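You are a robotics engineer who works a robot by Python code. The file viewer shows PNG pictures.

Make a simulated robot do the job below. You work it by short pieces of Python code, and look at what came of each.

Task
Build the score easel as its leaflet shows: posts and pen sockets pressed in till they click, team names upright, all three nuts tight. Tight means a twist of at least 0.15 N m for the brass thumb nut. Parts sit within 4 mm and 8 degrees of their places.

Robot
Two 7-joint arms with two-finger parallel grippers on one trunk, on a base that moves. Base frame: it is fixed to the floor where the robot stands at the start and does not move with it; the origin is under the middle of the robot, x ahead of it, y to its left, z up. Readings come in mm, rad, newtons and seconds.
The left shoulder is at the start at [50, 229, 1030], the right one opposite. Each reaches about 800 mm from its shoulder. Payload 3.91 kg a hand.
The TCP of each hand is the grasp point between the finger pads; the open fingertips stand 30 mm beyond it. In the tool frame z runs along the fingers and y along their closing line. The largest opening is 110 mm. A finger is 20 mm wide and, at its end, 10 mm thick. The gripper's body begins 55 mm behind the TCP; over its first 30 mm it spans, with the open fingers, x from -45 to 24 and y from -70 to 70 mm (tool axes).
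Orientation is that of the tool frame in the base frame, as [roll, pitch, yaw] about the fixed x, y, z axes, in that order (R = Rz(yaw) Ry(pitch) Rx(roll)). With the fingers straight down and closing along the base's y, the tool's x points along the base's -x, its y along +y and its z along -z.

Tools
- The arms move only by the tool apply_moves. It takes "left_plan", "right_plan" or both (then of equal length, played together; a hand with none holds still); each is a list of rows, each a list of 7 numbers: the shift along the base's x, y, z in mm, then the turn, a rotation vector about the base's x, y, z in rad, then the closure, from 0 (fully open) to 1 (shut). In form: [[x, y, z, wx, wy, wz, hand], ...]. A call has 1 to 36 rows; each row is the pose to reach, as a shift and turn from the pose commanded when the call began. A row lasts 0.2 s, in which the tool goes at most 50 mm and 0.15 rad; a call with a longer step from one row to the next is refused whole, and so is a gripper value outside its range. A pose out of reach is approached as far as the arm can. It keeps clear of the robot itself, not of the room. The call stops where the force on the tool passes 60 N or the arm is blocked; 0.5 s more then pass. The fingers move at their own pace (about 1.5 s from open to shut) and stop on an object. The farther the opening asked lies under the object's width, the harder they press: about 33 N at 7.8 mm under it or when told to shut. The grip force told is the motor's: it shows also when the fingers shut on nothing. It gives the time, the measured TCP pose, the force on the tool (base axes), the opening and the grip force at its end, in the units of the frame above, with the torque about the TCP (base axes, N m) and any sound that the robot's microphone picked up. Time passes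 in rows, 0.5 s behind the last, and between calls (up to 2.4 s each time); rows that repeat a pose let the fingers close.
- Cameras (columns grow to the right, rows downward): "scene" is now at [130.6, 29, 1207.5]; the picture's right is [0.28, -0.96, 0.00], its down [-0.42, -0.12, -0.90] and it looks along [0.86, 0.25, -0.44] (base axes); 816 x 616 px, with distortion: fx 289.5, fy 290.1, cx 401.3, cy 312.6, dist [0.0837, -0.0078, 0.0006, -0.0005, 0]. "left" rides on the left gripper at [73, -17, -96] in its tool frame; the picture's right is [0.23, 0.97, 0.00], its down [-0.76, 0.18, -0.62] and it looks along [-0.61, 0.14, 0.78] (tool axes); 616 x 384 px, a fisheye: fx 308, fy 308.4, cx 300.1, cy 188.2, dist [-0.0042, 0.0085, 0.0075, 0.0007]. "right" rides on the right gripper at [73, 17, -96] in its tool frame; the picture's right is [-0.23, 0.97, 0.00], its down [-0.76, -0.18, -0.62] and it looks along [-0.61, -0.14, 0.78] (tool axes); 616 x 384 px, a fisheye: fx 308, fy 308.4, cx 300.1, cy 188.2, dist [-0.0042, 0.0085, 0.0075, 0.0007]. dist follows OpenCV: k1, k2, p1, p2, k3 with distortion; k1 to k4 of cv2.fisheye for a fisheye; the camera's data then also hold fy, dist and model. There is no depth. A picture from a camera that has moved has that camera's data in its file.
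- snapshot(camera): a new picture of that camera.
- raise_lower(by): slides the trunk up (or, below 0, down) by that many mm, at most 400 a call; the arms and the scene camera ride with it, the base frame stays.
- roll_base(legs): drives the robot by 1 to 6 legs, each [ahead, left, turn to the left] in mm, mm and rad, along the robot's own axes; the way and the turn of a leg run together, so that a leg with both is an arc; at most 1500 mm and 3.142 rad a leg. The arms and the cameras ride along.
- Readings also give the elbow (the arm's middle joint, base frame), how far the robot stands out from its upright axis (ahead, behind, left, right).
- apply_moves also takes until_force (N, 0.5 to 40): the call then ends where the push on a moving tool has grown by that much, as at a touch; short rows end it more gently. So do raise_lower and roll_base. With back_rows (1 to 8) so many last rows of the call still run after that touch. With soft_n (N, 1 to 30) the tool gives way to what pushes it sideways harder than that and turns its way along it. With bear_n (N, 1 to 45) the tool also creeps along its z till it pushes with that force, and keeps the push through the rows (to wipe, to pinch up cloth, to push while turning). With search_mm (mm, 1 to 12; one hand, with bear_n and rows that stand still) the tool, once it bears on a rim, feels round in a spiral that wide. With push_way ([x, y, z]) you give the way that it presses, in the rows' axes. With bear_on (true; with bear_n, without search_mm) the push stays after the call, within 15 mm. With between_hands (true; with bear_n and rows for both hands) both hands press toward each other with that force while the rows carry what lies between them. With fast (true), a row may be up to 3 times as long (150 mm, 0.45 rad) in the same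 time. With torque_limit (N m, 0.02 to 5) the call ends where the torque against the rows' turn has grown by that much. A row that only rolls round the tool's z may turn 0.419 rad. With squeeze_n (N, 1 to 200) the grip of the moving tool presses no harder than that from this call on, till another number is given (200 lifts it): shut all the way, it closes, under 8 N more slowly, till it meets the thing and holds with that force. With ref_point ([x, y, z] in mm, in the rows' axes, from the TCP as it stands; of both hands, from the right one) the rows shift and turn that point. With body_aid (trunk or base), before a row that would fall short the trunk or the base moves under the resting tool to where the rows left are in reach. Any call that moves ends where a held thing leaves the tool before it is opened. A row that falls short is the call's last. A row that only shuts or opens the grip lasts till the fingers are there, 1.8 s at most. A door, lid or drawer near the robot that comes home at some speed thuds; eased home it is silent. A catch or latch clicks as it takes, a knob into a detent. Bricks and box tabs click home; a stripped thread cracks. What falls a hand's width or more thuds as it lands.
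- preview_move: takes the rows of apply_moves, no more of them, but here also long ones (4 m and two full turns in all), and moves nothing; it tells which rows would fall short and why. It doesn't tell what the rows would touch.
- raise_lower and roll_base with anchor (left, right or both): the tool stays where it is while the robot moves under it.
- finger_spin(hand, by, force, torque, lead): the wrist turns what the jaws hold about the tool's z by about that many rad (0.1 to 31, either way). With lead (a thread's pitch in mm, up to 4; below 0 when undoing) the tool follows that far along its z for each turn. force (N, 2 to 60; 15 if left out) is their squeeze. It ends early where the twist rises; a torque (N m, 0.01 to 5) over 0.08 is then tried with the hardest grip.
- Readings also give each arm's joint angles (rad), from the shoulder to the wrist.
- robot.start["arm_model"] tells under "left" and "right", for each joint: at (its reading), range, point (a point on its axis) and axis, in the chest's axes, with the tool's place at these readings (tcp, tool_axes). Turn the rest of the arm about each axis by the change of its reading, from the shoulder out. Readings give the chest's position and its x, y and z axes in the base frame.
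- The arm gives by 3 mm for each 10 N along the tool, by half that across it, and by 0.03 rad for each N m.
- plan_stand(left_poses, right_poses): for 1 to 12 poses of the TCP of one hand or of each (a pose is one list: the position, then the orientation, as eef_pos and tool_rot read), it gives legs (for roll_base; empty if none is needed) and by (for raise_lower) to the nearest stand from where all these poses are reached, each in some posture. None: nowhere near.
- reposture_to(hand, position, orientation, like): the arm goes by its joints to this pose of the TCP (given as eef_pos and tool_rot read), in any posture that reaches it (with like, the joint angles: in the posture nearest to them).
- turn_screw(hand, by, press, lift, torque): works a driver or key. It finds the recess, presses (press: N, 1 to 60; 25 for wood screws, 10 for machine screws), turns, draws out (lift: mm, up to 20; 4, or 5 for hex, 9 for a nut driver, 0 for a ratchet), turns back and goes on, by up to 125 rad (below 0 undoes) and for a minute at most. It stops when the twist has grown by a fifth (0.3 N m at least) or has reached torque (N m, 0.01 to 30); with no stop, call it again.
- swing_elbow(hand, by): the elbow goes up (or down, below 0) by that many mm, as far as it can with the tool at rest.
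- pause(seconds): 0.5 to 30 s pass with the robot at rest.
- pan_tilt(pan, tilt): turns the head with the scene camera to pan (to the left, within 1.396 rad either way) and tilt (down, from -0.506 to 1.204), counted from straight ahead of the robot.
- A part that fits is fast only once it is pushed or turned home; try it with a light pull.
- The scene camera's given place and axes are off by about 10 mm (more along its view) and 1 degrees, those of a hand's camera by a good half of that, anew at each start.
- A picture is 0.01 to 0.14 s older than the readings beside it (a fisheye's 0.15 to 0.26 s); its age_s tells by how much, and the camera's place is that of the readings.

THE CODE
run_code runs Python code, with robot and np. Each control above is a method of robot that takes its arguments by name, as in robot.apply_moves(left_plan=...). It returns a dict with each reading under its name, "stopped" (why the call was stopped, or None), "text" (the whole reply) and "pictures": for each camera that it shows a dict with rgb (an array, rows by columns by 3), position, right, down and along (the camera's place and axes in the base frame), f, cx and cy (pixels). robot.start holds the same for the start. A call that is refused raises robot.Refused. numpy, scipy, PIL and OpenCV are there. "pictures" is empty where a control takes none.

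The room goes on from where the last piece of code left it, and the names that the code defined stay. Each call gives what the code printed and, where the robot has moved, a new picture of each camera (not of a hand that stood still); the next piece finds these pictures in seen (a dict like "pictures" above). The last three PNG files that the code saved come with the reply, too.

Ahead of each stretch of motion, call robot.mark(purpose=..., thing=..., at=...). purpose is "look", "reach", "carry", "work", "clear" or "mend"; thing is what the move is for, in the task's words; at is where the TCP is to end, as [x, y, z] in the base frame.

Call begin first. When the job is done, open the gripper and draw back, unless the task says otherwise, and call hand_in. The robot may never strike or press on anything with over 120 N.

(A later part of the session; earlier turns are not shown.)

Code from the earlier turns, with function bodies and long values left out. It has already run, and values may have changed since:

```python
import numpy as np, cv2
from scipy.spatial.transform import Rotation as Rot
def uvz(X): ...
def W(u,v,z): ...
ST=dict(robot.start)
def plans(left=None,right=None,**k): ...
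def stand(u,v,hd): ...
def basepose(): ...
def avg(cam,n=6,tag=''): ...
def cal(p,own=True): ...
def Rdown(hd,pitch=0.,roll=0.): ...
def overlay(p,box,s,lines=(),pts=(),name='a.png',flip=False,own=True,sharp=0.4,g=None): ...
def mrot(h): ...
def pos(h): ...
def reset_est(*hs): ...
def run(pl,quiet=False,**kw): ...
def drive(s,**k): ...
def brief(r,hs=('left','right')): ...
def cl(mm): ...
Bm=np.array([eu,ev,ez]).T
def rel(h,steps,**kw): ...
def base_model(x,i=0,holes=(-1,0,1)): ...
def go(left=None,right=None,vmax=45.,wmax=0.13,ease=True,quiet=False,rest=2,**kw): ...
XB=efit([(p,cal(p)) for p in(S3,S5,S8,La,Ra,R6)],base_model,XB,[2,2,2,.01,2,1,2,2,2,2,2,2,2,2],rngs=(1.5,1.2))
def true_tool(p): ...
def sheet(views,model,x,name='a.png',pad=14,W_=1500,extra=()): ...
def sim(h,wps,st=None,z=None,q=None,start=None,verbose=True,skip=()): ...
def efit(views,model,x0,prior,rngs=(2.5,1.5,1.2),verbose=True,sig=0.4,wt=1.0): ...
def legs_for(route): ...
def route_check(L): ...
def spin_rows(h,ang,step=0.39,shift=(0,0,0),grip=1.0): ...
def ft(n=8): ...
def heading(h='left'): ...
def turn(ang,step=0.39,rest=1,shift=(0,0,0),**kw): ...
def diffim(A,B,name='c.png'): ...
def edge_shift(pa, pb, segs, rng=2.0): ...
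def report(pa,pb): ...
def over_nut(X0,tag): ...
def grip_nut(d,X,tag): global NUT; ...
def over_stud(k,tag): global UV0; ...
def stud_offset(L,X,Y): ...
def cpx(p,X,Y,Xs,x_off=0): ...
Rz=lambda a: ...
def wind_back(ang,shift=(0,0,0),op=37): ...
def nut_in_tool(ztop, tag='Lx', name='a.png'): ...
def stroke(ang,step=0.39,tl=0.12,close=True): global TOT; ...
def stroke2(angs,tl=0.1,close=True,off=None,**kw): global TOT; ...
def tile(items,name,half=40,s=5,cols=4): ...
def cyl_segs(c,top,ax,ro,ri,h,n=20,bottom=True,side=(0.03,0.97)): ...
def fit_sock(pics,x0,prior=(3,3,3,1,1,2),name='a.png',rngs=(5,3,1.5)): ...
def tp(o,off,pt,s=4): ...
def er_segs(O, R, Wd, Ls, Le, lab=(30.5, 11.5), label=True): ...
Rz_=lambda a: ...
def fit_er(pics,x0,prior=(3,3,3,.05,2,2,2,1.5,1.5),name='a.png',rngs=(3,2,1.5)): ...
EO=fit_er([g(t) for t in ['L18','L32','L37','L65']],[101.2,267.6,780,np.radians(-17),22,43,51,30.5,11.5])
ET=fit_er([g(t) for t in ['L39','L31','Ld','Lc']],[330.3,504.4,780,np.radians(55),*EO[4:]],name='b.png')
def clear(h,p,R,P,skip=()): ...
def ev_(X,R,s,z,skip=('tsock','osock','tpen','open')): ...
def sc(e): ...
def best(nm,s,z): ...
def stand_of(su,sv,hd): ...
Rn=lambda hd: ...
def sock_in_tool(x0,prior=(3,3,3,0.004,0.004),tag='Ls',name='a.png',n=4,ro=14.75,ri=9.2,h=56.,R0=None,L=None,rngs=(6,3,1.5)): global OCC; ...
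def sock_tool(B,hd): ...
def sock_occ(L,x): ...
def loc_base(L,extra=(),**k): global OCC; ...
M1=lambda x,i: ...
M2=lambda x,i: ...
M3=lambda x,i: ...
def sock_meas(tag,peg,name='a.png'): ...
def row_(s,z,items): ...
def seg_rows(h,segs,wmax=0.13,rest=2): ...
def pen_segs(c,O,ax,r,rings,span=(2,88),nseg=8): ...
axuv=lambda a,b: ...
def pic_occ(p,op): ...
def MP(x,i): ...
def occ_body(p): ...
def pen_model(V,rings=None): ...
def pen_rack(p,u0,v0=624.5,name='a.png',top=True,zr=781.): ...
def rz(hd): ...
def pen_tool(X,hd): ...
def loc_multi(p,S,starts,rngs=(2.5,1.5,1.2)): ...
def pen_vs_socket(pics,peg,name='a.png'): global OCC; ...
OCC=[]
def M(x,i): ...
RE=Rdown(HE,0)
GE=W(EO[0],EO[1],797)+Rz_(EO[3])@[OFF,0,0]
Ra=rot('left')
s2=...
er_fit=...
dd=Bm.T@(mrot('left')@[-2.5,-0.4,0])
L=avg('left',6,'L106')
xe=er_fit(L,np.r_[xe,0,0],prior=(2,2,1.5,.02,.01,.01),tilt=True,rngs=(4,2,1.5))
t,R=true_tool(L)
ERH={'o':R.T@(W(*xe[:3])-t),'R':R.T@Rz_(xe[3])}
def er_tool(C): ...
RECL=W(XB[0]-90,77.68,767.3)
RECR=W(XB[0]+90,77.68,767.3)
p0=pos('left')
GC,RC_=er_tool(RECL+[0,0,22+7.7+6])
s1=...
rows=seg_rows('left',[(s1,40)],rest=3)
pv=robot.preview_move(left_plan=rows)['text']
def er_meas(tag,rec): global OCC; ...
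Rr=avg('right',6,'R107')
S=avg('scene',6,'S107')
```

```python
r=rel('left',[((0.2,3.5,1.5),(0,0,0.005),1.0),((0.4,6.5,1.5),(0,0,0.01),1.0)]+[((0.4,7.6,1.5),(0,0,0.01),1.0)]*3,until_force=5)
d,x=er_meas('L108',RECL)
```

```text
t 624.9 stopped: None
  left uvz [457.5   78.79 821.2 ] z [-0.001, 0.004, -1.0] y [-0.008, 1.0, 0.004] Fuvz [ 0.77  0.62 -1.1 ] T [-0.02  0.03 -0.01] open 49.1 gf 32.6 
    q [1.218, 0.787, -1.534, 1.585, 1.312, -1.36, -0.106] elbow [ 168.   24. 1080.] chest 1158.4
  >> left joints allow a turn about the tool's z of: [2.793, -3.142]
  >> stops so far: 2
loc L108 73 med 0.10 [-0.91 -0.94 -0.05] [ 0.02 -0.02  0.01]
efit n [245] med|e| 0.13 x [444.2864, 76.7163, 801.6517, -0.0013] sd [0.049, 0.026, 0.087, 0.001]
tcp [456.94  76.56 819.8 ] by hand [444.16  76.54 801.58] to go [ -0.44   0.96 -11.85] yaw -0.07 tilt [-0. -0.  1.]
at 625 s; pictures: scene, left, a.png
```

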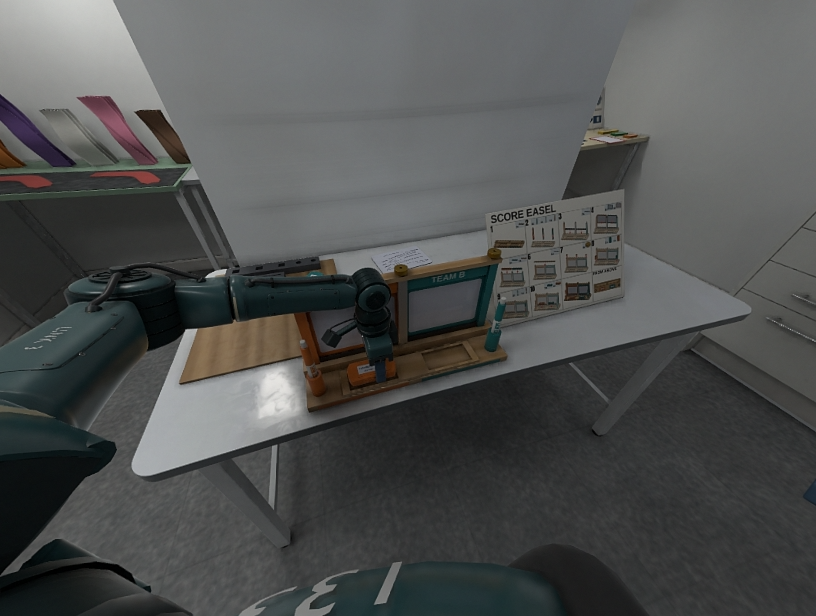

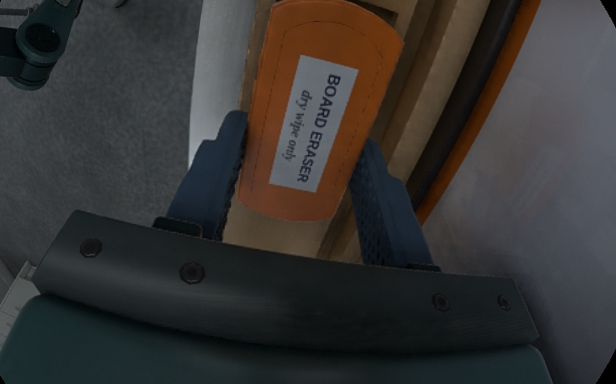

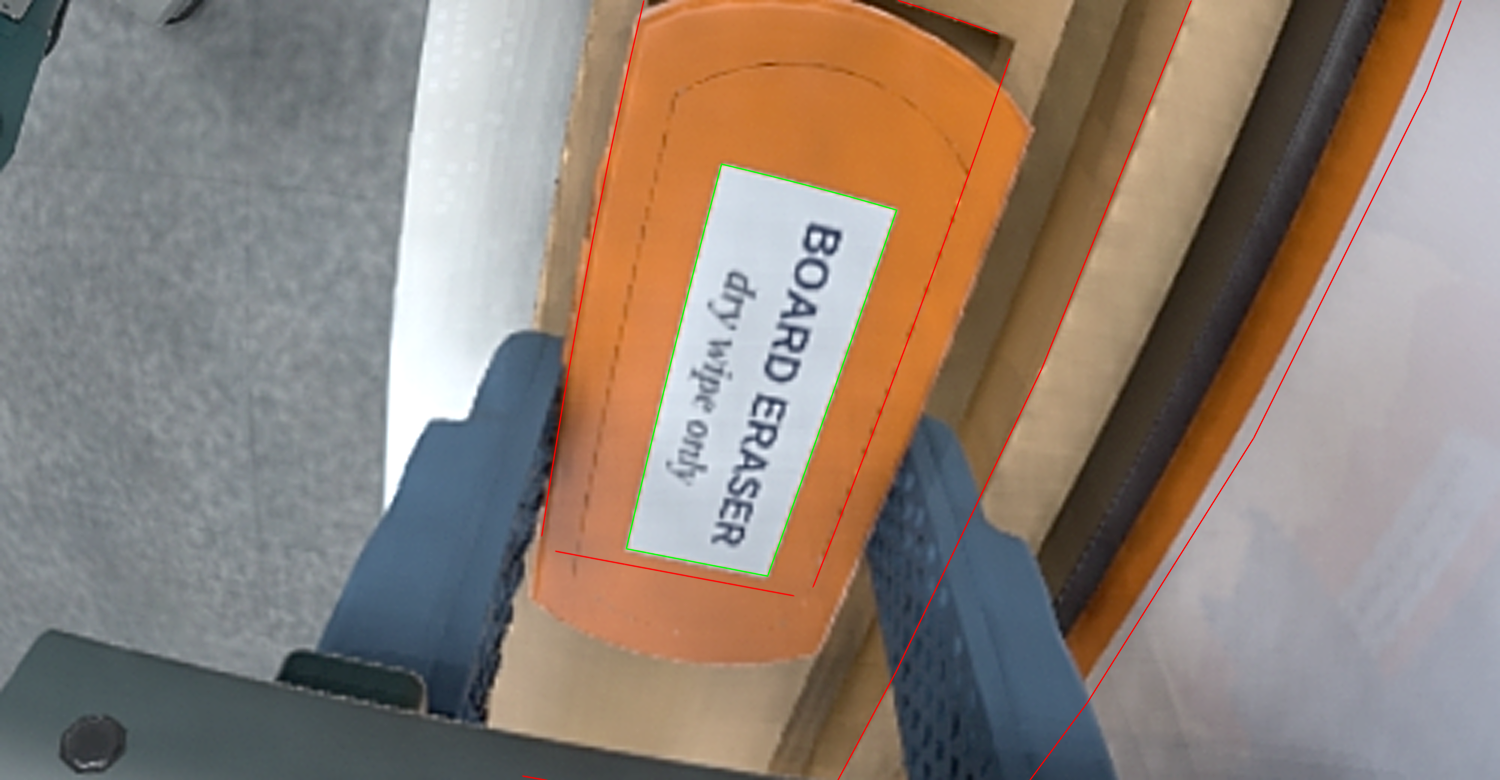

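```python
r=rel('left',[((-0.3,0.6,-k),None,1.0) for k in (2,5,8,10.5,12.5,14,15.5,17)],until_force=4)
d,x=er_meas('L109',RECL)
```

```text
t 627.1 stopped: stopped in row 8 (left hand): the force on the tool changed by as much as was asked; the commanded pose now lies on the row's line, as far along as the tool got
  left uvz [456.82  79.75 808.3 ] z [0.001, 0.004, -1.0] y [-0.008, 1.0, 0.004] Fuvz [ 0.7  -1.06  0.7 ] T [-0.02 -0.04  0.04] open 49.1 gf 33.2 
    q [1.196, 0.775, -1.538, 1.557, 1.3, -1.337, -0.117] elbow [ 173.   25. 1073.] chest 1158.4
  >> left joints allow a turn about the tool's z of: [2.793, -3.142]
  >> stops so far: 2
  >> stopped in row 8 (left hand): the force on the tool changed by as much as was asked; the commanded pose now lies on the row's line, as far along as the tool got
loc L109 114 med 0.11 [-2.06  0.61 -1.53] [ 0.   -0.   -0.02]
efit n [245] med|e| 0.12 x [445.826, 78.0303, 790.8476, -0.0012] sd [0.049, 0.026, 0.087, 0.001]
tcp [458.48  77.9  809.  ] by hand [445.7   77.86 790.78] to go [-1.98 -0.35 -1.05] yaw -0.07 tilt [-0. -0.  1.]
at 627 s; pictures: scene, left, a.png
```

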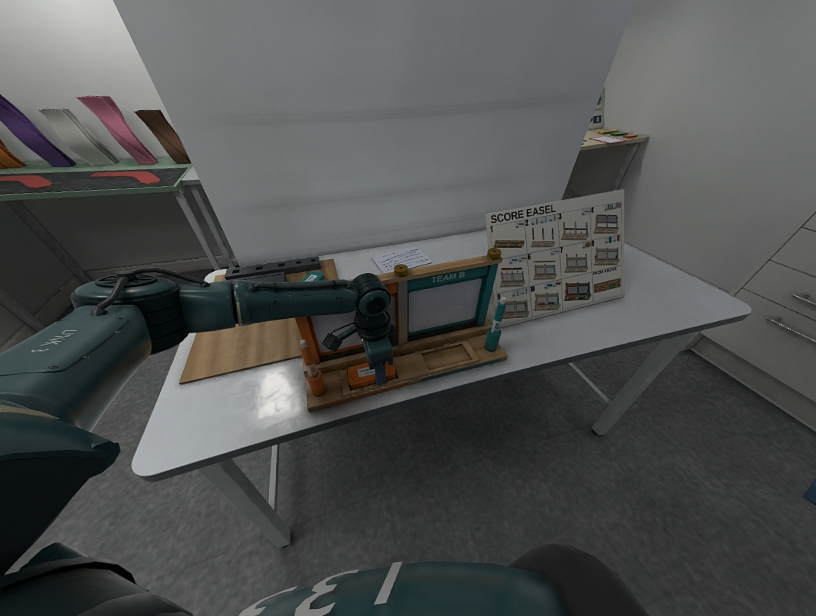

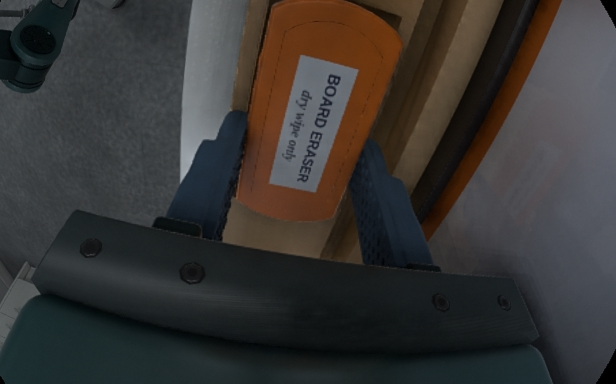

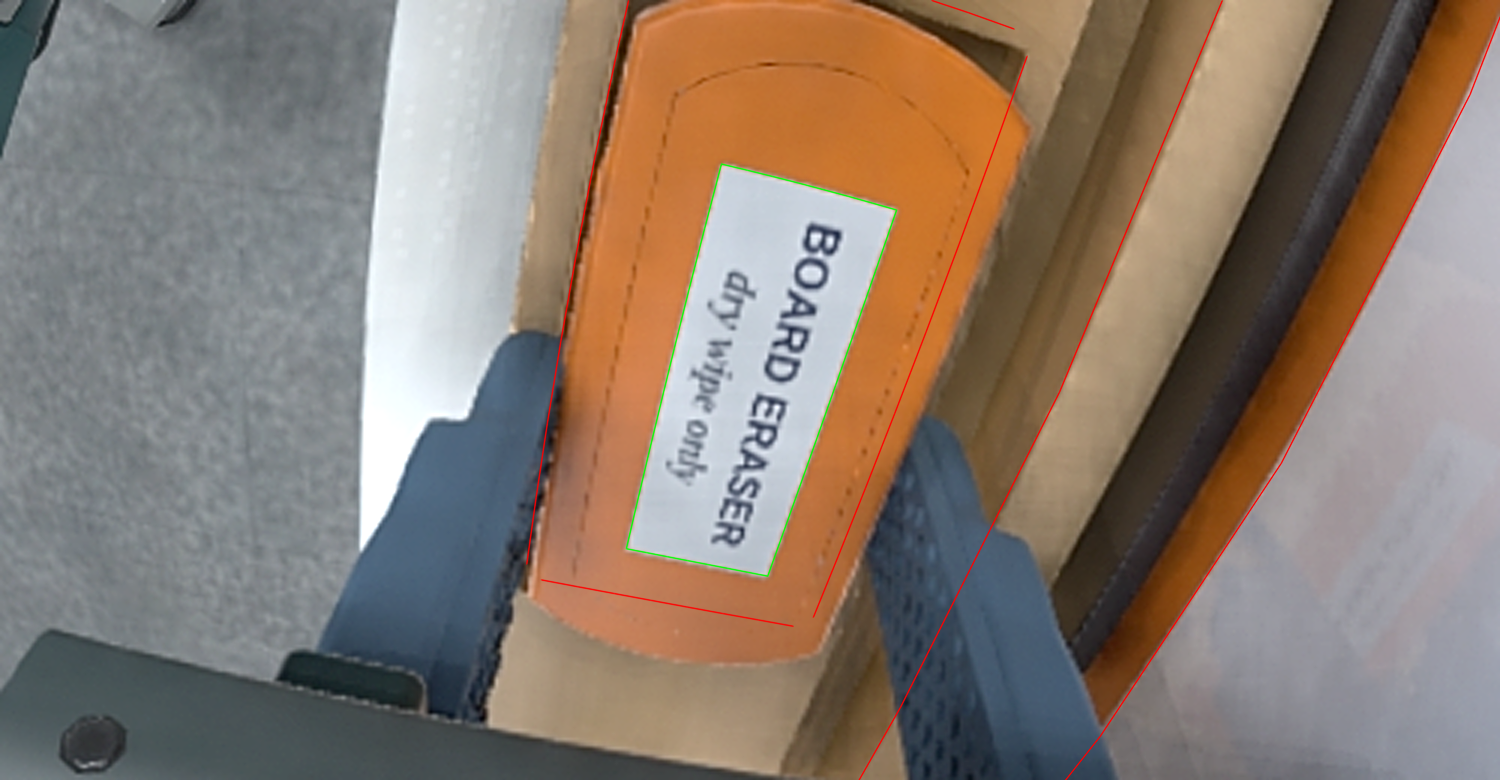

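```python
p0=pos('left'); F2=(410,-240,53.6); B2=(414,-410,53.6)
D1=W(*F2[:2],0)-np.r_[basepose()[:2],0]; D2=W(*B2[:2],0)-W(*F2[:2],0)
s1=[(p0+[0,0,18],None,cl(57))]
s2=[(W(457,25,836),None,cl(57)),(W(445,25,930),Rdown(15,8),cl(68)),(W(400,55,1050),Rdown(40,16),cl(68))]
q=sim('left',s1+s2)
HE=np.degrees(ET[3]); RE=Rdown(HE,0); GE=W(ET[0],ET[1],797)
s3=[(W(400,380,985),Rdown(50,10)),(GE+[0,0,75],RE),(GE+[0,0,30],RE)]
st=s2[-1][0]+D1; print('after drive',uvz(st))
q=sim('left',s3+[(GE,RE)],st=stand(*F2),q=q,start=(st,s2[-1][1]))
s4=[(GE+[0,0,60],RE),(W(430,400,975),Rdown(40,8)),(W(590,215,1065),Rdown(15,14))]
q=sim('left',s4,st=stand(*F2),q=q,start=(GE,RE))
st=s4[-1][0]+D2; print('after drive',uvz(st))
s5=[(W(615,25,960),Rdown(3,4)),(W(624,35,845),Rdown(0,0)),(W(624,72,822),None),(W(624,78,808),None)]
q=sim('left',s5,st=stand(*B2),q=q,start=(st,s4[-1][1]))
```

```text
at [457.  80. 826.] q [ 1.22  0.8  -1.53  1.59  1.32 -1.37 -0.11] elbow [ 168.   24. 1080.] err 0.000
  at [457.  25. 836.] q [ 1.22  0.82 -1.54  1.8   1.28 -1.41  0.07] elbow [ 161.   23. 1081.] err 0.000
  at [445.  25. 930.] q [ 1.32  0.97 -1.41  2.    1.38 -1.46  0.34] elbow [ 119.   21. 1115.] err 0.000
  at [ 400.   55. 1050.] q [ 1.51  1.15 -1.24  2.09  1.51 -1.61  0.68] elbow [  70.    5. 1156.] err 0.000
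  margin (np.float64(0.4), 6) maxerr 0.000 {'fore': (13, 'bar', [457.0, 80.0, 826.0]), 'wrist': (6, 'bar', [457.0, 80.0, 826.0]), 'body': (-19, 'easel2', [457.0, 80.0, 826.0]), 'cam': (30, 'open', [457.0, 80.0, 826.0])}
after drive [ 449.08  264.81 1050.  ]
  at [400. 380. 985.] q [ 1.41  1.16 -1.32  1.68  1.44 -1.52  0.44] elbow [ 116.  213. 1140.] err 0.000
  at [330. 504. 872.] q [ 1.3   0.87 -1.39  0.77  1.47 -1.43 -0.1 ] elbow [ 198.  237. 1105.] err 0.000
  at [330. 504. 827.] q [ 1.23  0.81 -1.39  0.67  1.48 -1.35 -0.14] elbow [ 213.  235. 1086.] err 0.000
  at [330. 504. 797.] q [ 1.18  0.75 -1.39  0.56  1.49 -1.29 -0.2 ] elbow [ 229.  233. 1072.] err 0.000
  margin (np.float64(0.42), 6) maxerr 0.000 {'upper': (57, 'bar', [330.0, 504.0, 797.0])}
  at [330. 504. 857.] q [ 1.28  0.86 -1.39  0.74  1.47 -1.4  -0.11] elbow [ 202.  236. 1099.] err 0.000
  at [430. 400. 975.] q [ 1.42  1.03 -1.34  1.5   1.46 -1.53  0.22] elbow [ 153.  229. 1136.] err 0.000
  at [ 590.  215. 1065.] q [ 1.57  0.68 -1.28  1.83  1.54 -1.63  0.46] elbow [ 260.  247. 1164.] err 0.000
  margin (np.float64(0.37), 6) maxerr 0.000 {}
after drive [ 594.   45. 1065.]
  at [615.  25. 960.] q [ 1.44  0.55 -1.43  1.72  1.45 -1.59  0.28] elbow [ 306.   71. 1125.] err 0.000
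  at [624.  35. 845.] q [ 1.28  0.46 -1.55  1.52  1.32 -1.45  0.14] elbow [ 327.   58. 1077.] err 0.000
  at [624.  72. 822.] q [ 1.26  0.44 -1.56  1.37  1.32 -1.39  0.01] elbow [ 329.   55. 1069.] err 0.000
  at [624.  78. 808.] q [ 1.24  0.43 -1.57  1.32  1.31 -1.37 -0.02] elbow [ 332.   53. 1064.] err 0.000
  margin (np.float64(0.38), 6) maxerr 0.000 {'upper': (39, 'nutL', [624.0, 78.0, 808.0]), 'fore': (8, 'bar', [624.0, 78.0, 808.0]), 'wrist': (8, 'bar', [624.0, 78.0, 808.0]), 'body': (-16, 'easel2', [624.0, 78.0, 808.0]), 'cam': (53, 'postM', [624.0, 78.0, 808.0])}
at 627 s; pictures: none, as the robot has not moved
```

```python
robot.mark(purpose='clear',thing='orange eraser',at=[float(v) for v in s2[-1][0]])
r=rel('left',[((0,-0.3,0),None,cl(57))]); reset_est('left'); p0=pos('left')
s1=[(p0+Bm@[0,-0.8,19],None,cl(57))]
rows=seg_rows('left',[(s1,10),(s2,45)],rest=1); print(len(rows)); pv=robot.preview_move(left_plan=rows)['text']; print(pv)
if pv.startswith('every'):
    r=run({'left_plan':rows})
    S=avg('scene',6,'S110'); Rr=avg('right',6,'R110')
    tile([(p,W(444,78,790)) for p in (Rr,S)],'a.png',half=60,s=6,cols=2)
```

```text
t 627.8 stopped: None
  left uvz [456.99  79.9  807.7 ] z [0.001, 0.002, -1.0] y [-0.008, 1.0, 0.002] Fuvz [-0.12 -0.34 -0.2 ] T [-0.03  0.03  0.02] open 56.6 gf 0.0 
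    q [1.194, 0.775, -1.538, 1.555, 1.299, -1.337, -0.117] elbow [ 173.   20. 1072.] chest 1158.4
  >> left joints allow a turn about the tool's z of: [2.793, -3.142]
  >> stops so far: 2
12
every row is in reach
t 630.5 stopped: None
  left uvz [ 400.86   56.79 1050.7 ] z [0.211, 0.177, -0.961] y [-0.642, 0.766, 0.001] Fuvz [-0.01 -0.73 -0.2 ] T [ 0.02 -0.    0.03] open 68.0 gf 0.0 
    q [1.504, 1.136, -1.225, 2.079, 1.504, -1.62, 0.688] elbow [  73.    6. 1153.] chest 1155.6
  >> left joints allow a turn about the tool's z of: [3.665, -2.269]
  >> stops so far: 2
at 631 s; pictures: scene, left, a.png
```

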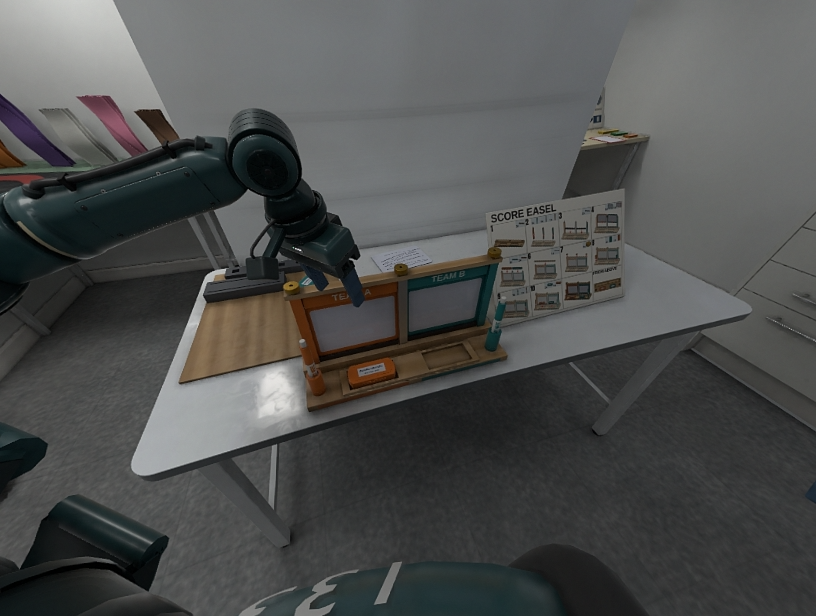

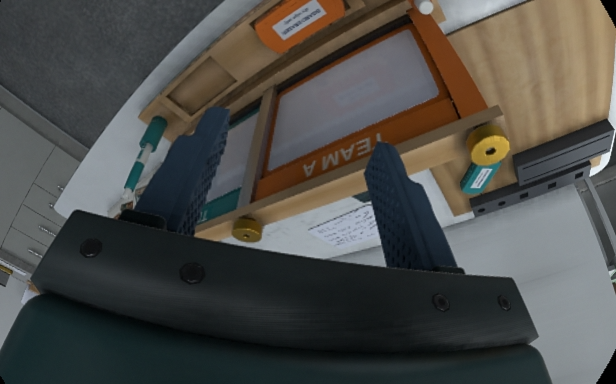

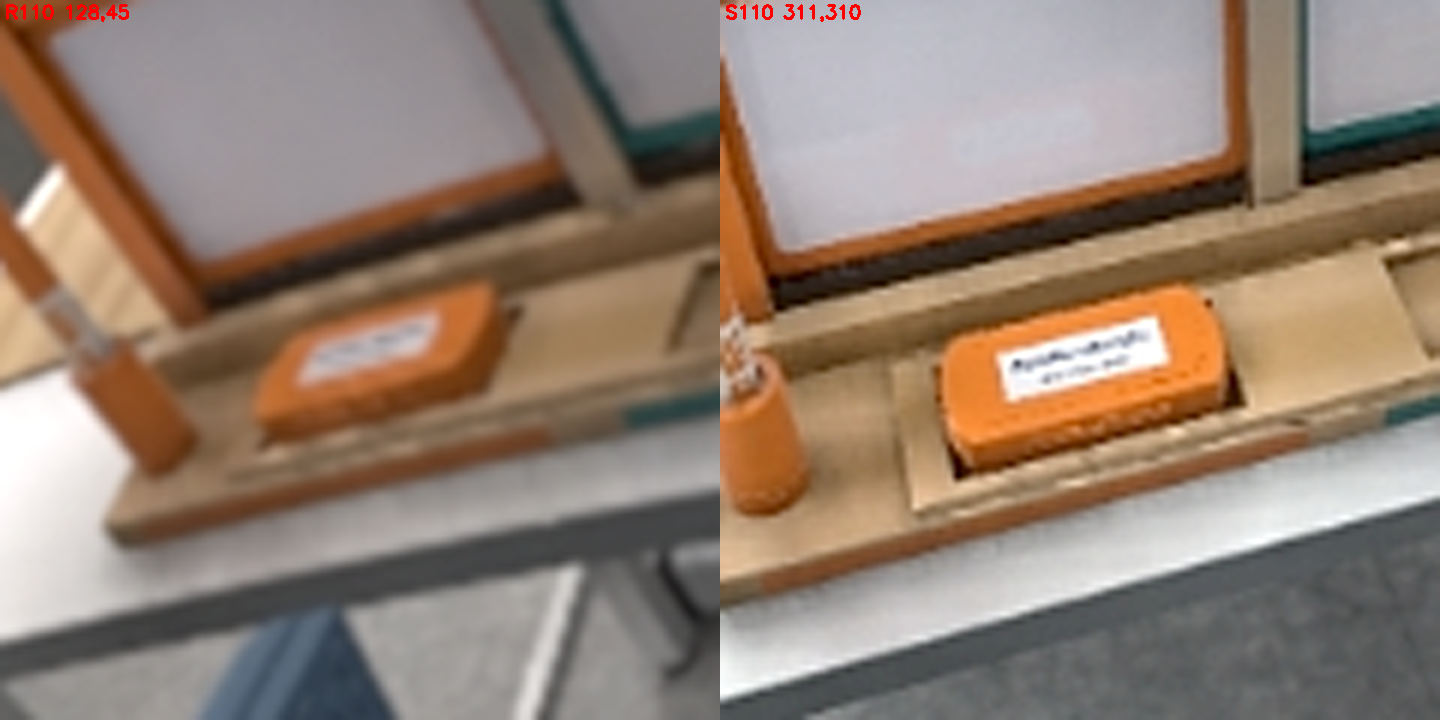

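```python
robot.mark(purpose='reach',thing='teal eraser',at=[float(v) for v in GE])
r=drive(F2); brief(r,('left',))
if r['stopped'] is None or abs(uvz(np.r_[basepose()[:2],0])[1]-F2[1])<15:
    s3=[(W(400,385,985),Rdown(50,10),cl(68)),(GE+[0,0,80],RE),(GE+[0,0,30],RE)]
    sim('left',s3)
    pl=plans(s3); pv=robot.preview_move(**pl)['text']; print(pv)
    if pv.startswith('every'):
        r=go(left=s3,rest=3)
        L=avg('left',6,'L111'); xe=er_fit(L,[ET[0],ET[1],778.2,ET[3]],prior=(3,3,1.5,.04))
```

```text
t 632.5 stopped: None
  >> stops so far: 2
base (840.2, -479.1, 0.669) uv [ 408.96 -231.13] hd 53.330876494252074 chest [840.8, -483.4, 1155.9] out [463.0, 295.0, 569.0, 585.0]
t 632.5 stopped: None
  left uvz [ 456.41  270.24 1049.5 ] z [0.213, 0.176, -0.961] y [-0.637, 0.77, -0.001] Fuvz [ 0.1  -0.39  0.  ] T [-0.02 -0.01 -0.01] open 68.0 gf 0.0 
    q [1.504, 1.134, -1.225, 2.079, 1.504, -1.62, 0.688] elbow [ 125.  225. 1154.] chest 1155.9
  >> stops so far: 2
  at [400. 385. 985.] q [ 1.4   1.17 -1.3   1.7   1.44 -1.53  0.46] elbow [ 114.  222. 1137.] err 0.000
  at [330. 504. 877.] q [ 1.3   0.92 -1.37  0.87  1.46 -1.45 -0.04] elbow [ 183.  244. 1105.] err 0.000
  at [330. 504. 827.] q [ 1.22  0.87 -1.38  0.78  1.47 -1.35 -0.08] elbow [ 197.  242. 1084.] err 0.000
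  margin (np.float64(0.4), 6) maxerr 0.000 {}
every row is in reach
t 635.2 stopped: None
  left uvz [330.78 502.64 828.4 ] z [-0.002, -0.002, -1.0] y [-0.815, 0.58, 0.001] Fuvz [-0.21 -0.78  0.6 ] T [0.02 0.03 0.01] open 68.0 gf 0.1 
    q [1.201, 0.855, -1.339, 0.754, 1.44, -1.363, -0.096] elbow [ 199.  241. 1082.] chest 1157.0
  >> left joints allow a turn about the tool's z of: [2.793, -2.967]
  >> stops so far: 2
efit n [510] med|e| 0.29 x [330.8733, 506.2695, 777.9033, 0.9478] sd [0.035, 0.061, 0.139, 0.001]
in tool [-2.54  1.7  49.99] yaw 54.3023823587597 tool heading 54.5679425439279
at 635 s; pictures: scene, right, left, a.png
```

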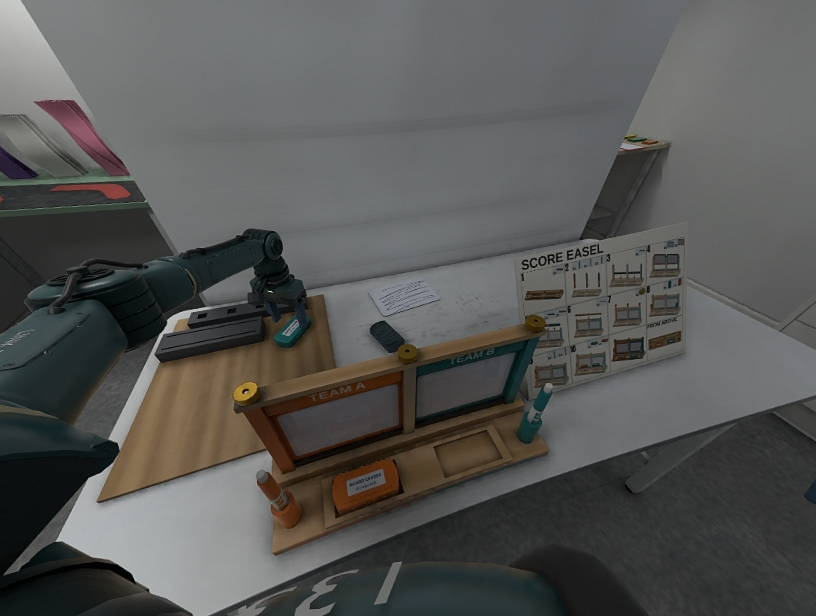

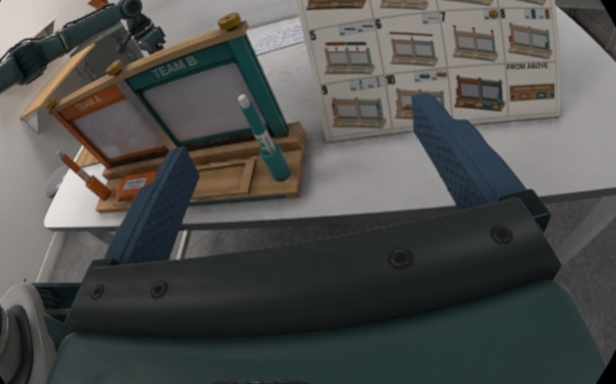

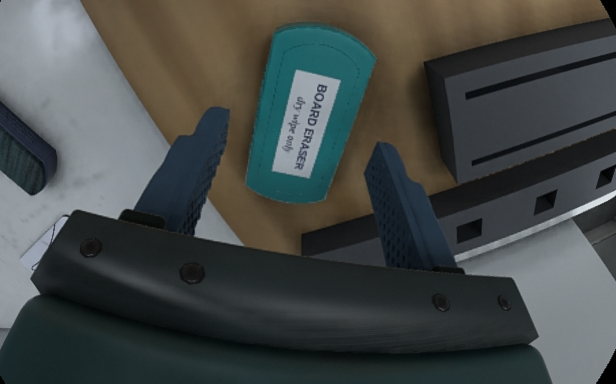

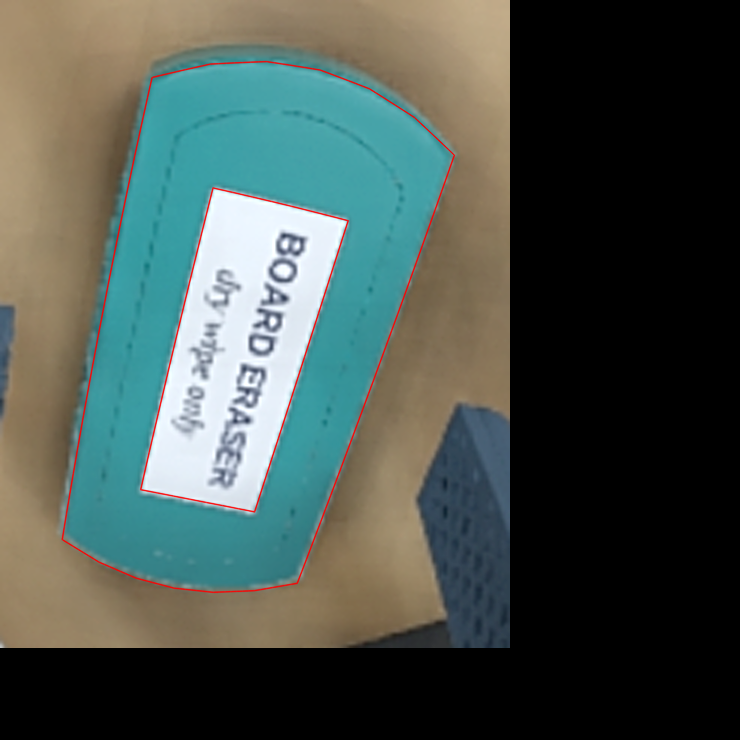

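```python
dd=Bm.T@(mrot('left')@[-2.5,1.5,0])
r=rel('left',[(dd*0.6+[0,0,-12],None,cl(64)),(dd+[0,0,-25],None,cl(62)),(dd+[0,0,-31],None,cl(62)),(dd+[0,0,-31],None,1.0)])
L=avg('left',6,'L112'); xe=er_fit(L,xe,prior=(2,2,1.5,.02),rngs=(4,2,1.5))
t,R=true_tool(L); ERH={'o':R.T@(W(*xe[:3])-t),'R':R.T@Rz_(xe[3])}; ERH['o'][1]=0
p0=pos('left')
s4=[(p0+[0,0,60],None),(W(432,402,978),Rdown(40,8)),(W(603,218,1072),Rdown(15,12))]
sim('left',s4); pl=plans(s4); pv=robot.preview_move(**pl)['text']; print(pv)
route_check(legs_for([B2]))
```

```text
t 637.2 stopped: None
  left uvz [329.16 506.76 798.  ] z [-0.003, 0.001, -1.0] y [-0.812, 0.583, 0.003] Fuvz [ 0.21  0.37 -0.6 ] T [ 0.02 -0.   -0.02] open 48.8 gf 32.5 
    q [1.159, 0.785, -1.326, 0.623, 1.442, -1.309, -0.162] elbow [ 221.  237. 1069.] chest 1157.0
  >> left joints allow a turn about the tool's z of: [2.793, -3.142]
  >> stops so far: 2
efit n [445] med|e| 0.32 x [329.7082, 506.5747, 778.9676, 0.958] sd [0.029, 0.05, 0.1, 0.001]
in tool [ 0.63 -0.21 18.56] yaw 54.890054770066136 tool heading 54.33871274696637
  at [330. 506. 857.] q [ 1.24  0.89 -1.32  0.82  1.43 -1.43 -0.07] elbow [ 192.  244. 1094.] err 0.000
  at [432. 402. 978.] q [ 1.37  1.04 -1.27  1.54  1.43 -1.57  0.25] elbow [ 152.  238. 1129.] err 0.000
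  at [ 603.  218. 1072.] q [ 1.56  0.61 -1.23  1.77  1.52 -1.72  0.48] elbow [ 285.  255. 1159.] err 0.000
  margin (np.float64(0.29), 6) maxerr 0.000 {}
every row is in reach
[ 410. -267.] 53 leg 480 L [330. 470.] R [ 866. -160.]
[ 411. -302.] 53 leg 506 L [331. 434.] R [ 867. -195.]
[ 412. -338.] 53 leg 533 L [331. 398.] R [ 868. -231.]
[ 413. -374.] 54 leg 561 L [331. 362.] R [ 869. -266.]
[ 414. -410.] 54 leg 590 L [331. 326.] R [ 870. -302.]
at 637 s; pictures: scene, left, a.png
```

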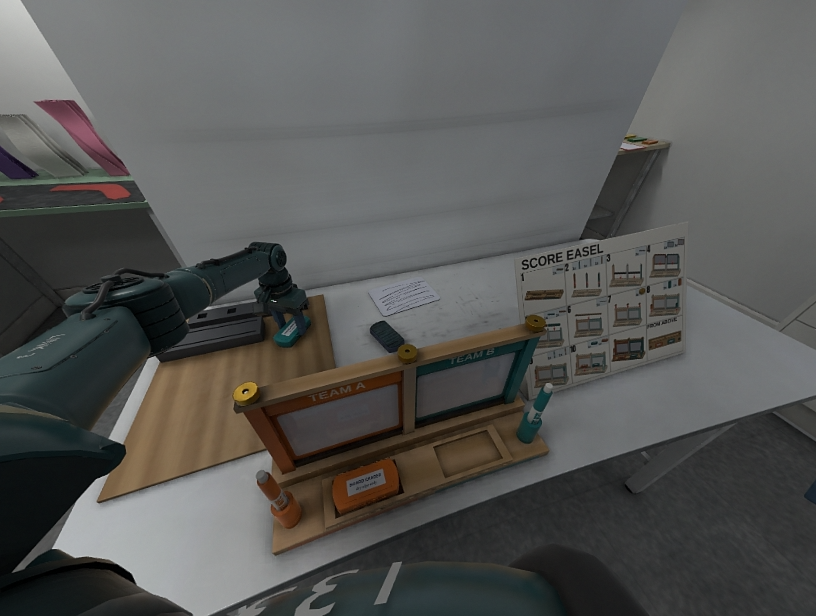

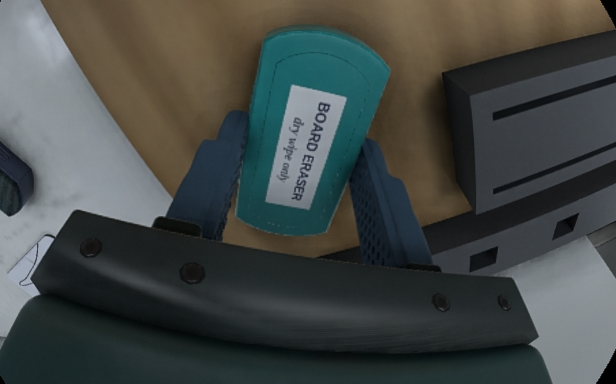

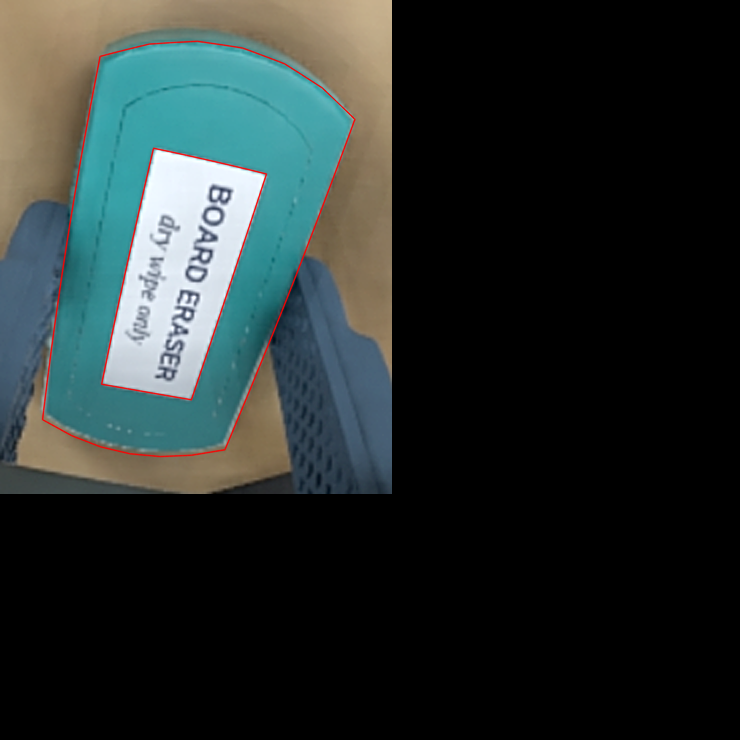

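```python
ERH={'o':np.array([0.5,0,18.8]),'R':np.diag([-1.,1,-1])}
GC,RC_=er_tool(RECR+[0,0,22.5+7.7+6])
robot.mark(purpose='carry',thing='teal eraser',at=[float(v) for v in GC-[0,0,13.7]])
r=go(left=s4,rest=0)
r=drive(B2); brief(r,('left',))
s5=[(W(616,22,965),Rdown(3,4)),(W(623,30,850),RC_),(GC-Bm@[0,6,0],RC_)]
sim('left',s5); pl=plans(s5,vmax=40); pv=robot.preview_move(**pl)['text']; print(pv,uvz(GC))
S=avg('scene',6,'S113')
overlay(S,(220,220,560,440),4,[list(s) for s in base_model(XB,holes=())],name='a.png')
```

```text
t 640.3 stopped: None
  left uvz [ 602.31  218.74 1073.4 ] z [0.198, 0.052, -0.979] y [-0.259, 0.966, -0.001] Fuvz [0.19 0.05 0.1 ] T [-0.02  0.    0.02] open 48.8 gf 33.6 
    q [1.578, 0.623, -1.26, 1.765, 1.543, -1.695, 0.463] elbow [ 282.  252. 1166.] chest 1159.7
  >> left joints allow a turn about the tool's z of: [3.316, -2.443]
  >> stops so far: 2
t 642.1 stopped: None
  >> stops so far: 2
base (801.0, -650.4, 0.676) uv [ 415.43 -406.74] hd 53.73194695084366 chest [804.8, -651.9, 1159.0] out [522.0, 295.0, 462.0, 586.0]
t 642.1 stopped: None
  left uvz [ 607.15   47.67 1072.4 ] z [0.2, 0.057, -0.978] y [-0.263, 0.965, 0.003] Fuvz [-0.22  0.04 -0.6 ] T [-0.    0.01  0.  ] open 48.8 gf 33.0 
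    q [1.576, 0.627, -1.26, 1.768, 1.538, -1.691, 0.461] elbow [ 284.   79. 1168.] chest 1159.0
  >> stops so far: 2
  at [616.  22. 965.] q [ 1.43  0.54 -1.4   1.73  1.44 -1.62  0.29] elbow [ 308.   74. 1123.] err 0.000
  at [623.  30. 850.] q [ 1.27  0.46 -1.53  1.56  1.3  -1.47  0.17] elbow [ 326.   61. 1074.] err 0.000
  at [624.  72. 822.] q [ 1.24  0.45 -1.54  1.38  1.3  -1.41  0.02] elbow [ 329.   57. 1066.] err 0.000
  margin (np.float64(0.33), 6) maxerr 0.000 {'upper': (37, 'nutL', [624.0, 72.0, 822.0]), 'fore': (18, 'bar', [624.0, 72.0, 822.0]), 'wrist': (14, 'bar', [624.0, 72.0, 822.0]), 'body': (-12, 'easel2', [624.0, 72.0, 822.0]), 'cam': (59, 'postM', [624.0, 72.0, 822.0])}
every row is in reach [624.34  77.68 822.3 ]
at 642 s; pictures: scene, right, left, a.png
```

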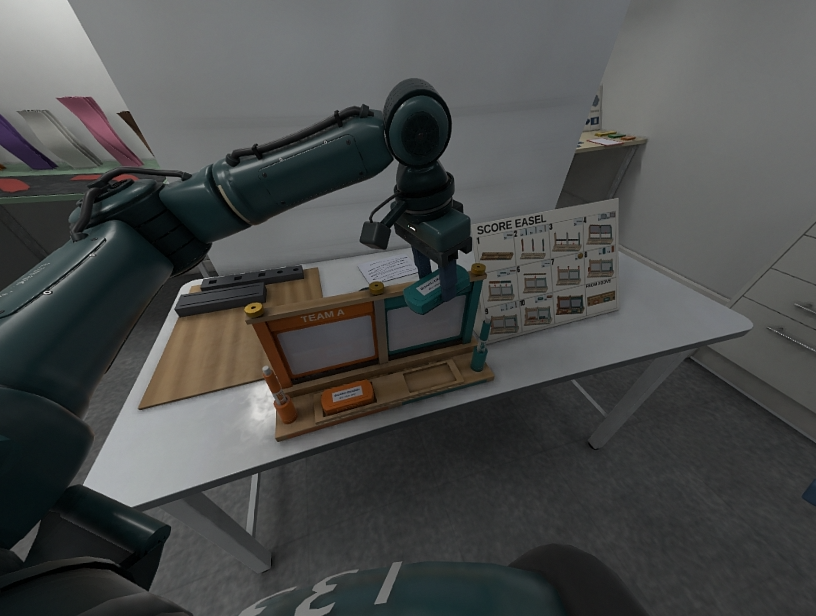

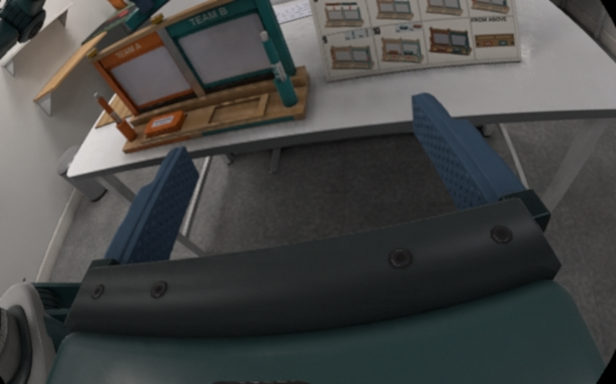

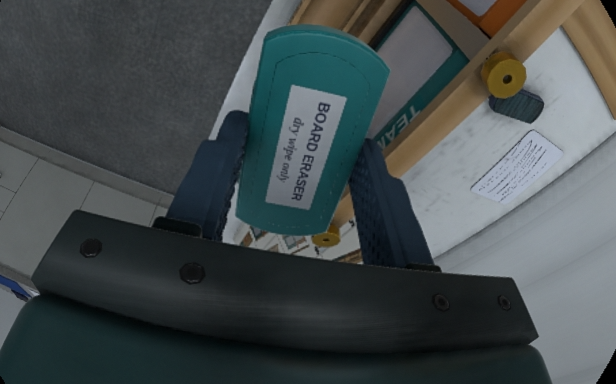

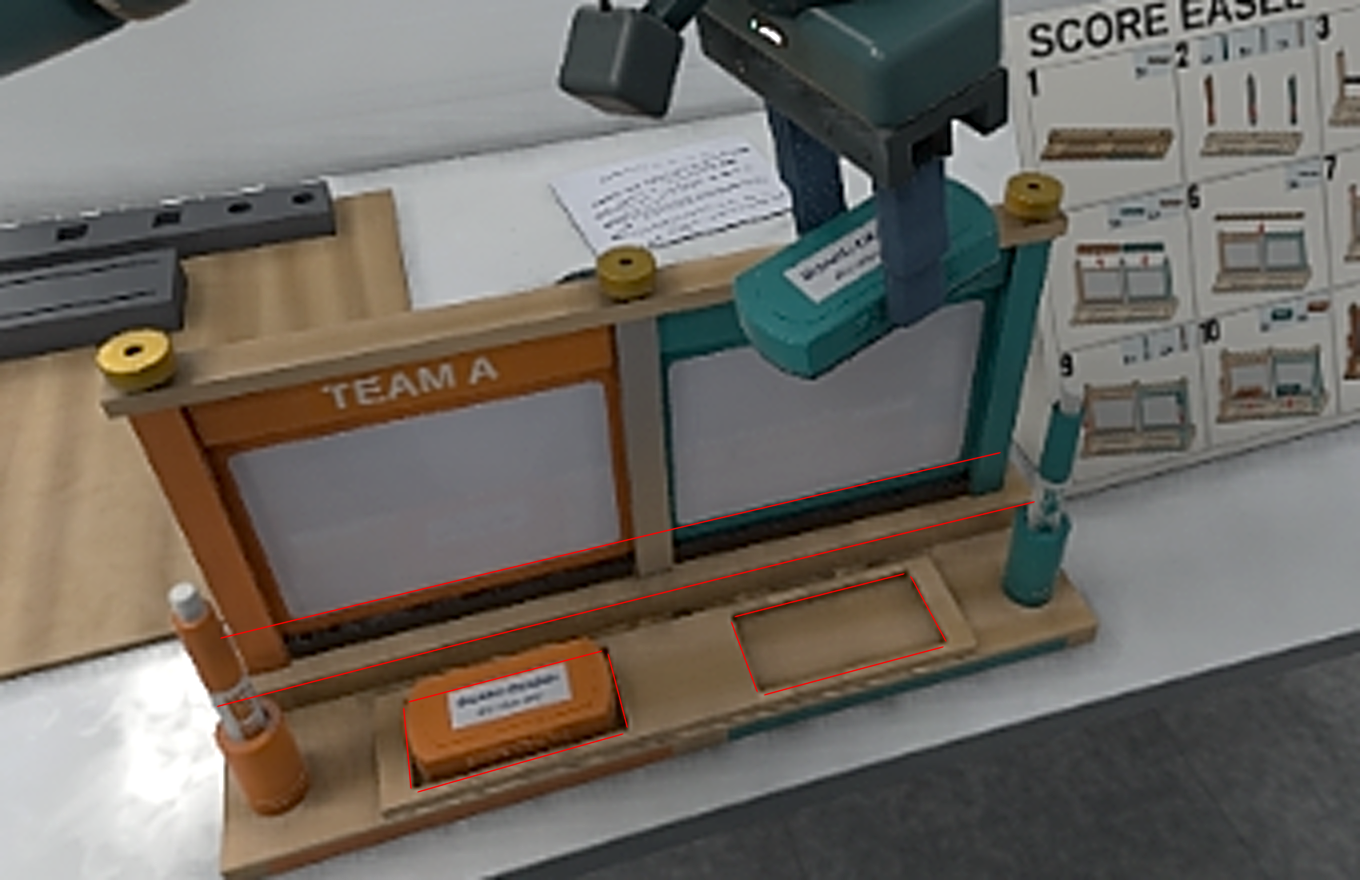

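```python
s5[-1]=(GC-Bm@[0,5,-1],RC_)
r=go(left=s5,vmax=38,rest=3)
d,x=er_meas('L114',RECR)
```

```text
t 644.6 stopped: None
  left uvz [625.52  73.4  823.7 ] z [0.003, 0.001, -1.0] y [0.004, 1.0, 0.001] Fuvz [ 0.   0.  -0.5] T [-0.01  0.02 -0.03] open 48.8 gf 33.0 
    q [1.223, 0.457, -1.517, 1.391, 1.281, -1.417, 0.01] elbow [ 328.   59. 1066.] chest 1162.4
  >> left joints allow a turn about the tool's z of: [2.967, -3.84]
  >> stops so far: 2
loc L114 160 med 0.10 [-0.28 -1.61 -0.62] [ 0.03 -0.02  0.03]
efit n [226] med|e| 0.22 x [623.3518, 71.5871, 803.3056, -0.0029] sd [0.058, 0.032, 0.085, 0.002]
tcp [623.64  71.63 822.2 ] by hand [623.18  71.65 803.4 ] to go [  0.49   6.09 -13.51] yaw -0.16 tilt [-0. -0.  1.]
at 645 s; pictures: scene, left, a.png
```

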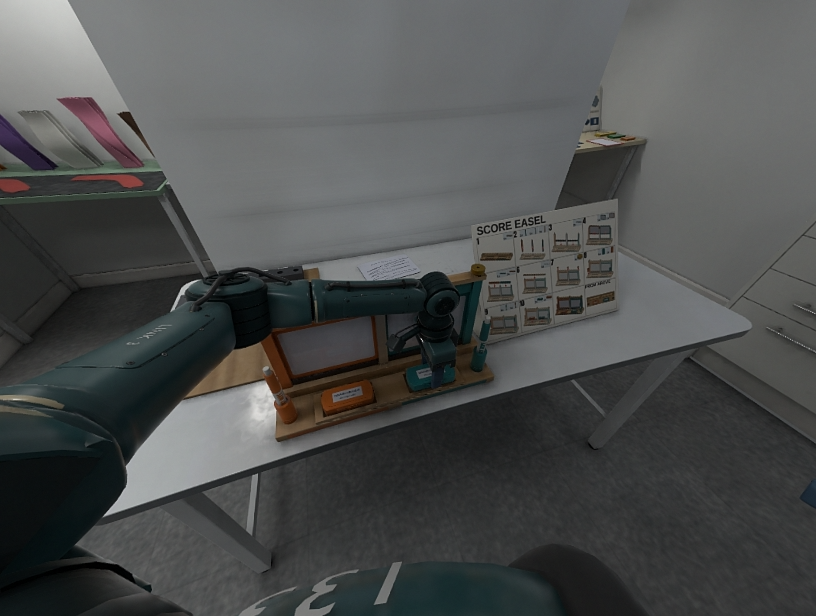

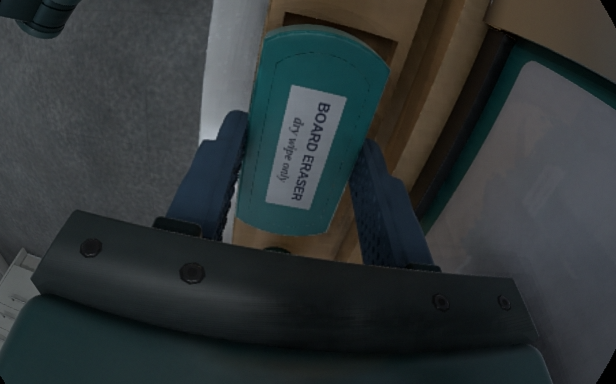

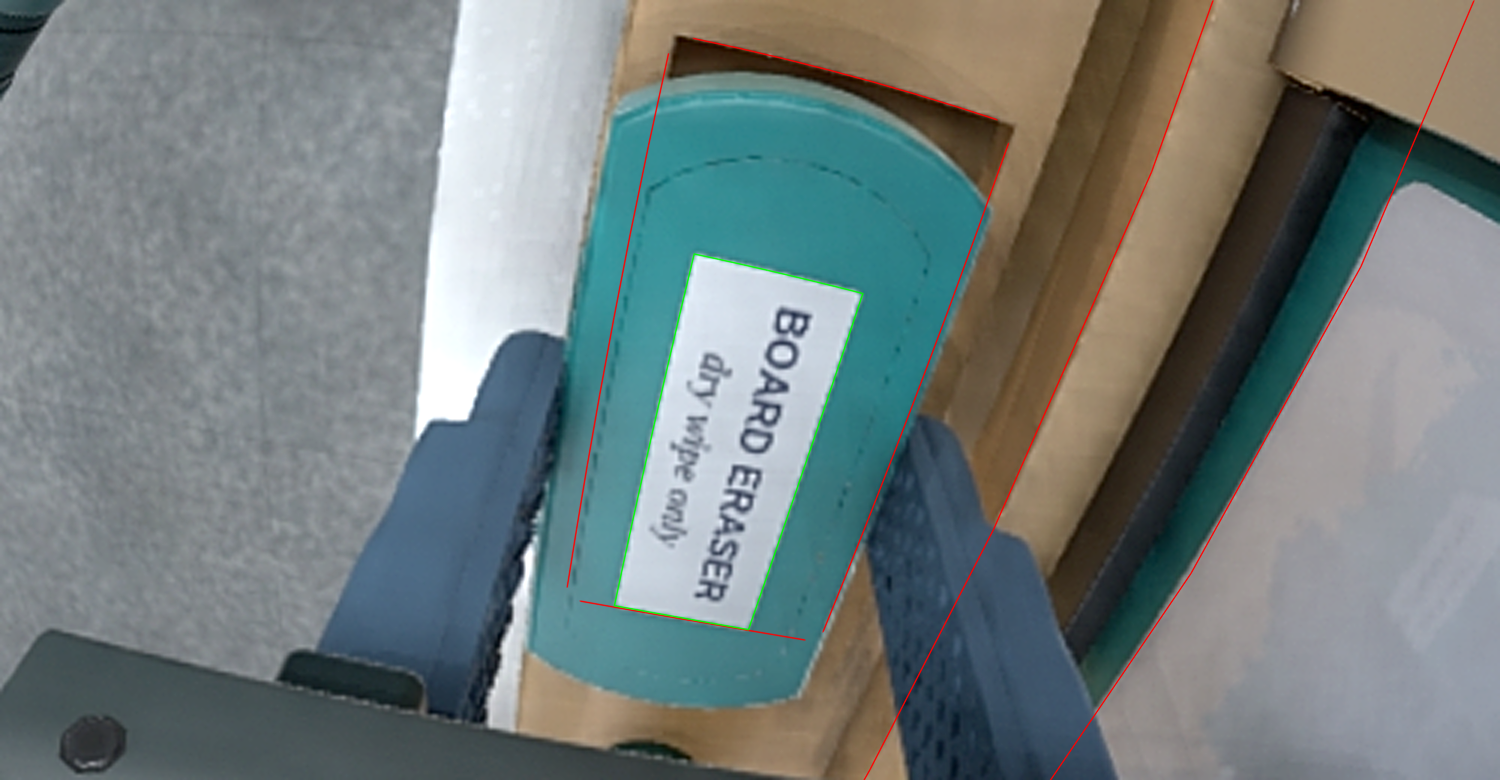

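```python
r=rel('left',[((0.2,3,-1),(0,0,0.002),1.0),((0.4,5.9,-2),(0,0,0.004),1.0),((0.4,5.9,-3),(0,0,0.004),1.0)]+[((0.4,5.9,-k),(0,0,0.004),1.0) for k in (5,8,11,13,14.5,16,17.5,19)],until_force=4)
d,x=er_meas('L115',RECR)
```

```text
t 647.1 stopped: stopped in row 10 (left hand): the force on the tool changed by as much as was asked; the commanded pose now lies on the row's line, as far along as the tool got
  left uvz [624.29  78.76 810.6 ] z [-0.0, 0.001, -1.0] y [-0.005, 1.0, 0.001] Fuvz [-0.15 -0.97  0.5 ] T [-0.02  0.06  0.01] open 48.8 gf 32.9 
    q [1.203, 0.449, -1.518, 1.347, 1.269, -1.395, -0.01] elbow [ 330.   57. 1059.] chest 1162.4
  >> left joints allow a turn about the tool's z of: [2.967, -3.142]
  >> stops so far: 2
  >> stopped in row 10 (left hand): the force on the tool changed by as much as was asked; the commanded pose now lies on the row's line, as far along as the tool got
loc L115 88 med 0.13 [-0.44 -0.24  0.14] [ 0.02 -0.02  0.02]
efit n [226] med|e| 0.22 x [623.2279, 77.7983, 791.081, 0.0063] sd [0.058, 0.032, 0.085, 0.002]
tcp [623.53  77.81 809.99] by hand [623.04  77.86 791.19] to go [ 0.62 -0.12 -1.28] yaw 0.36 tilt [-0. -0.  1.]
at 647 s; pictures: scene, left, a.png
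```

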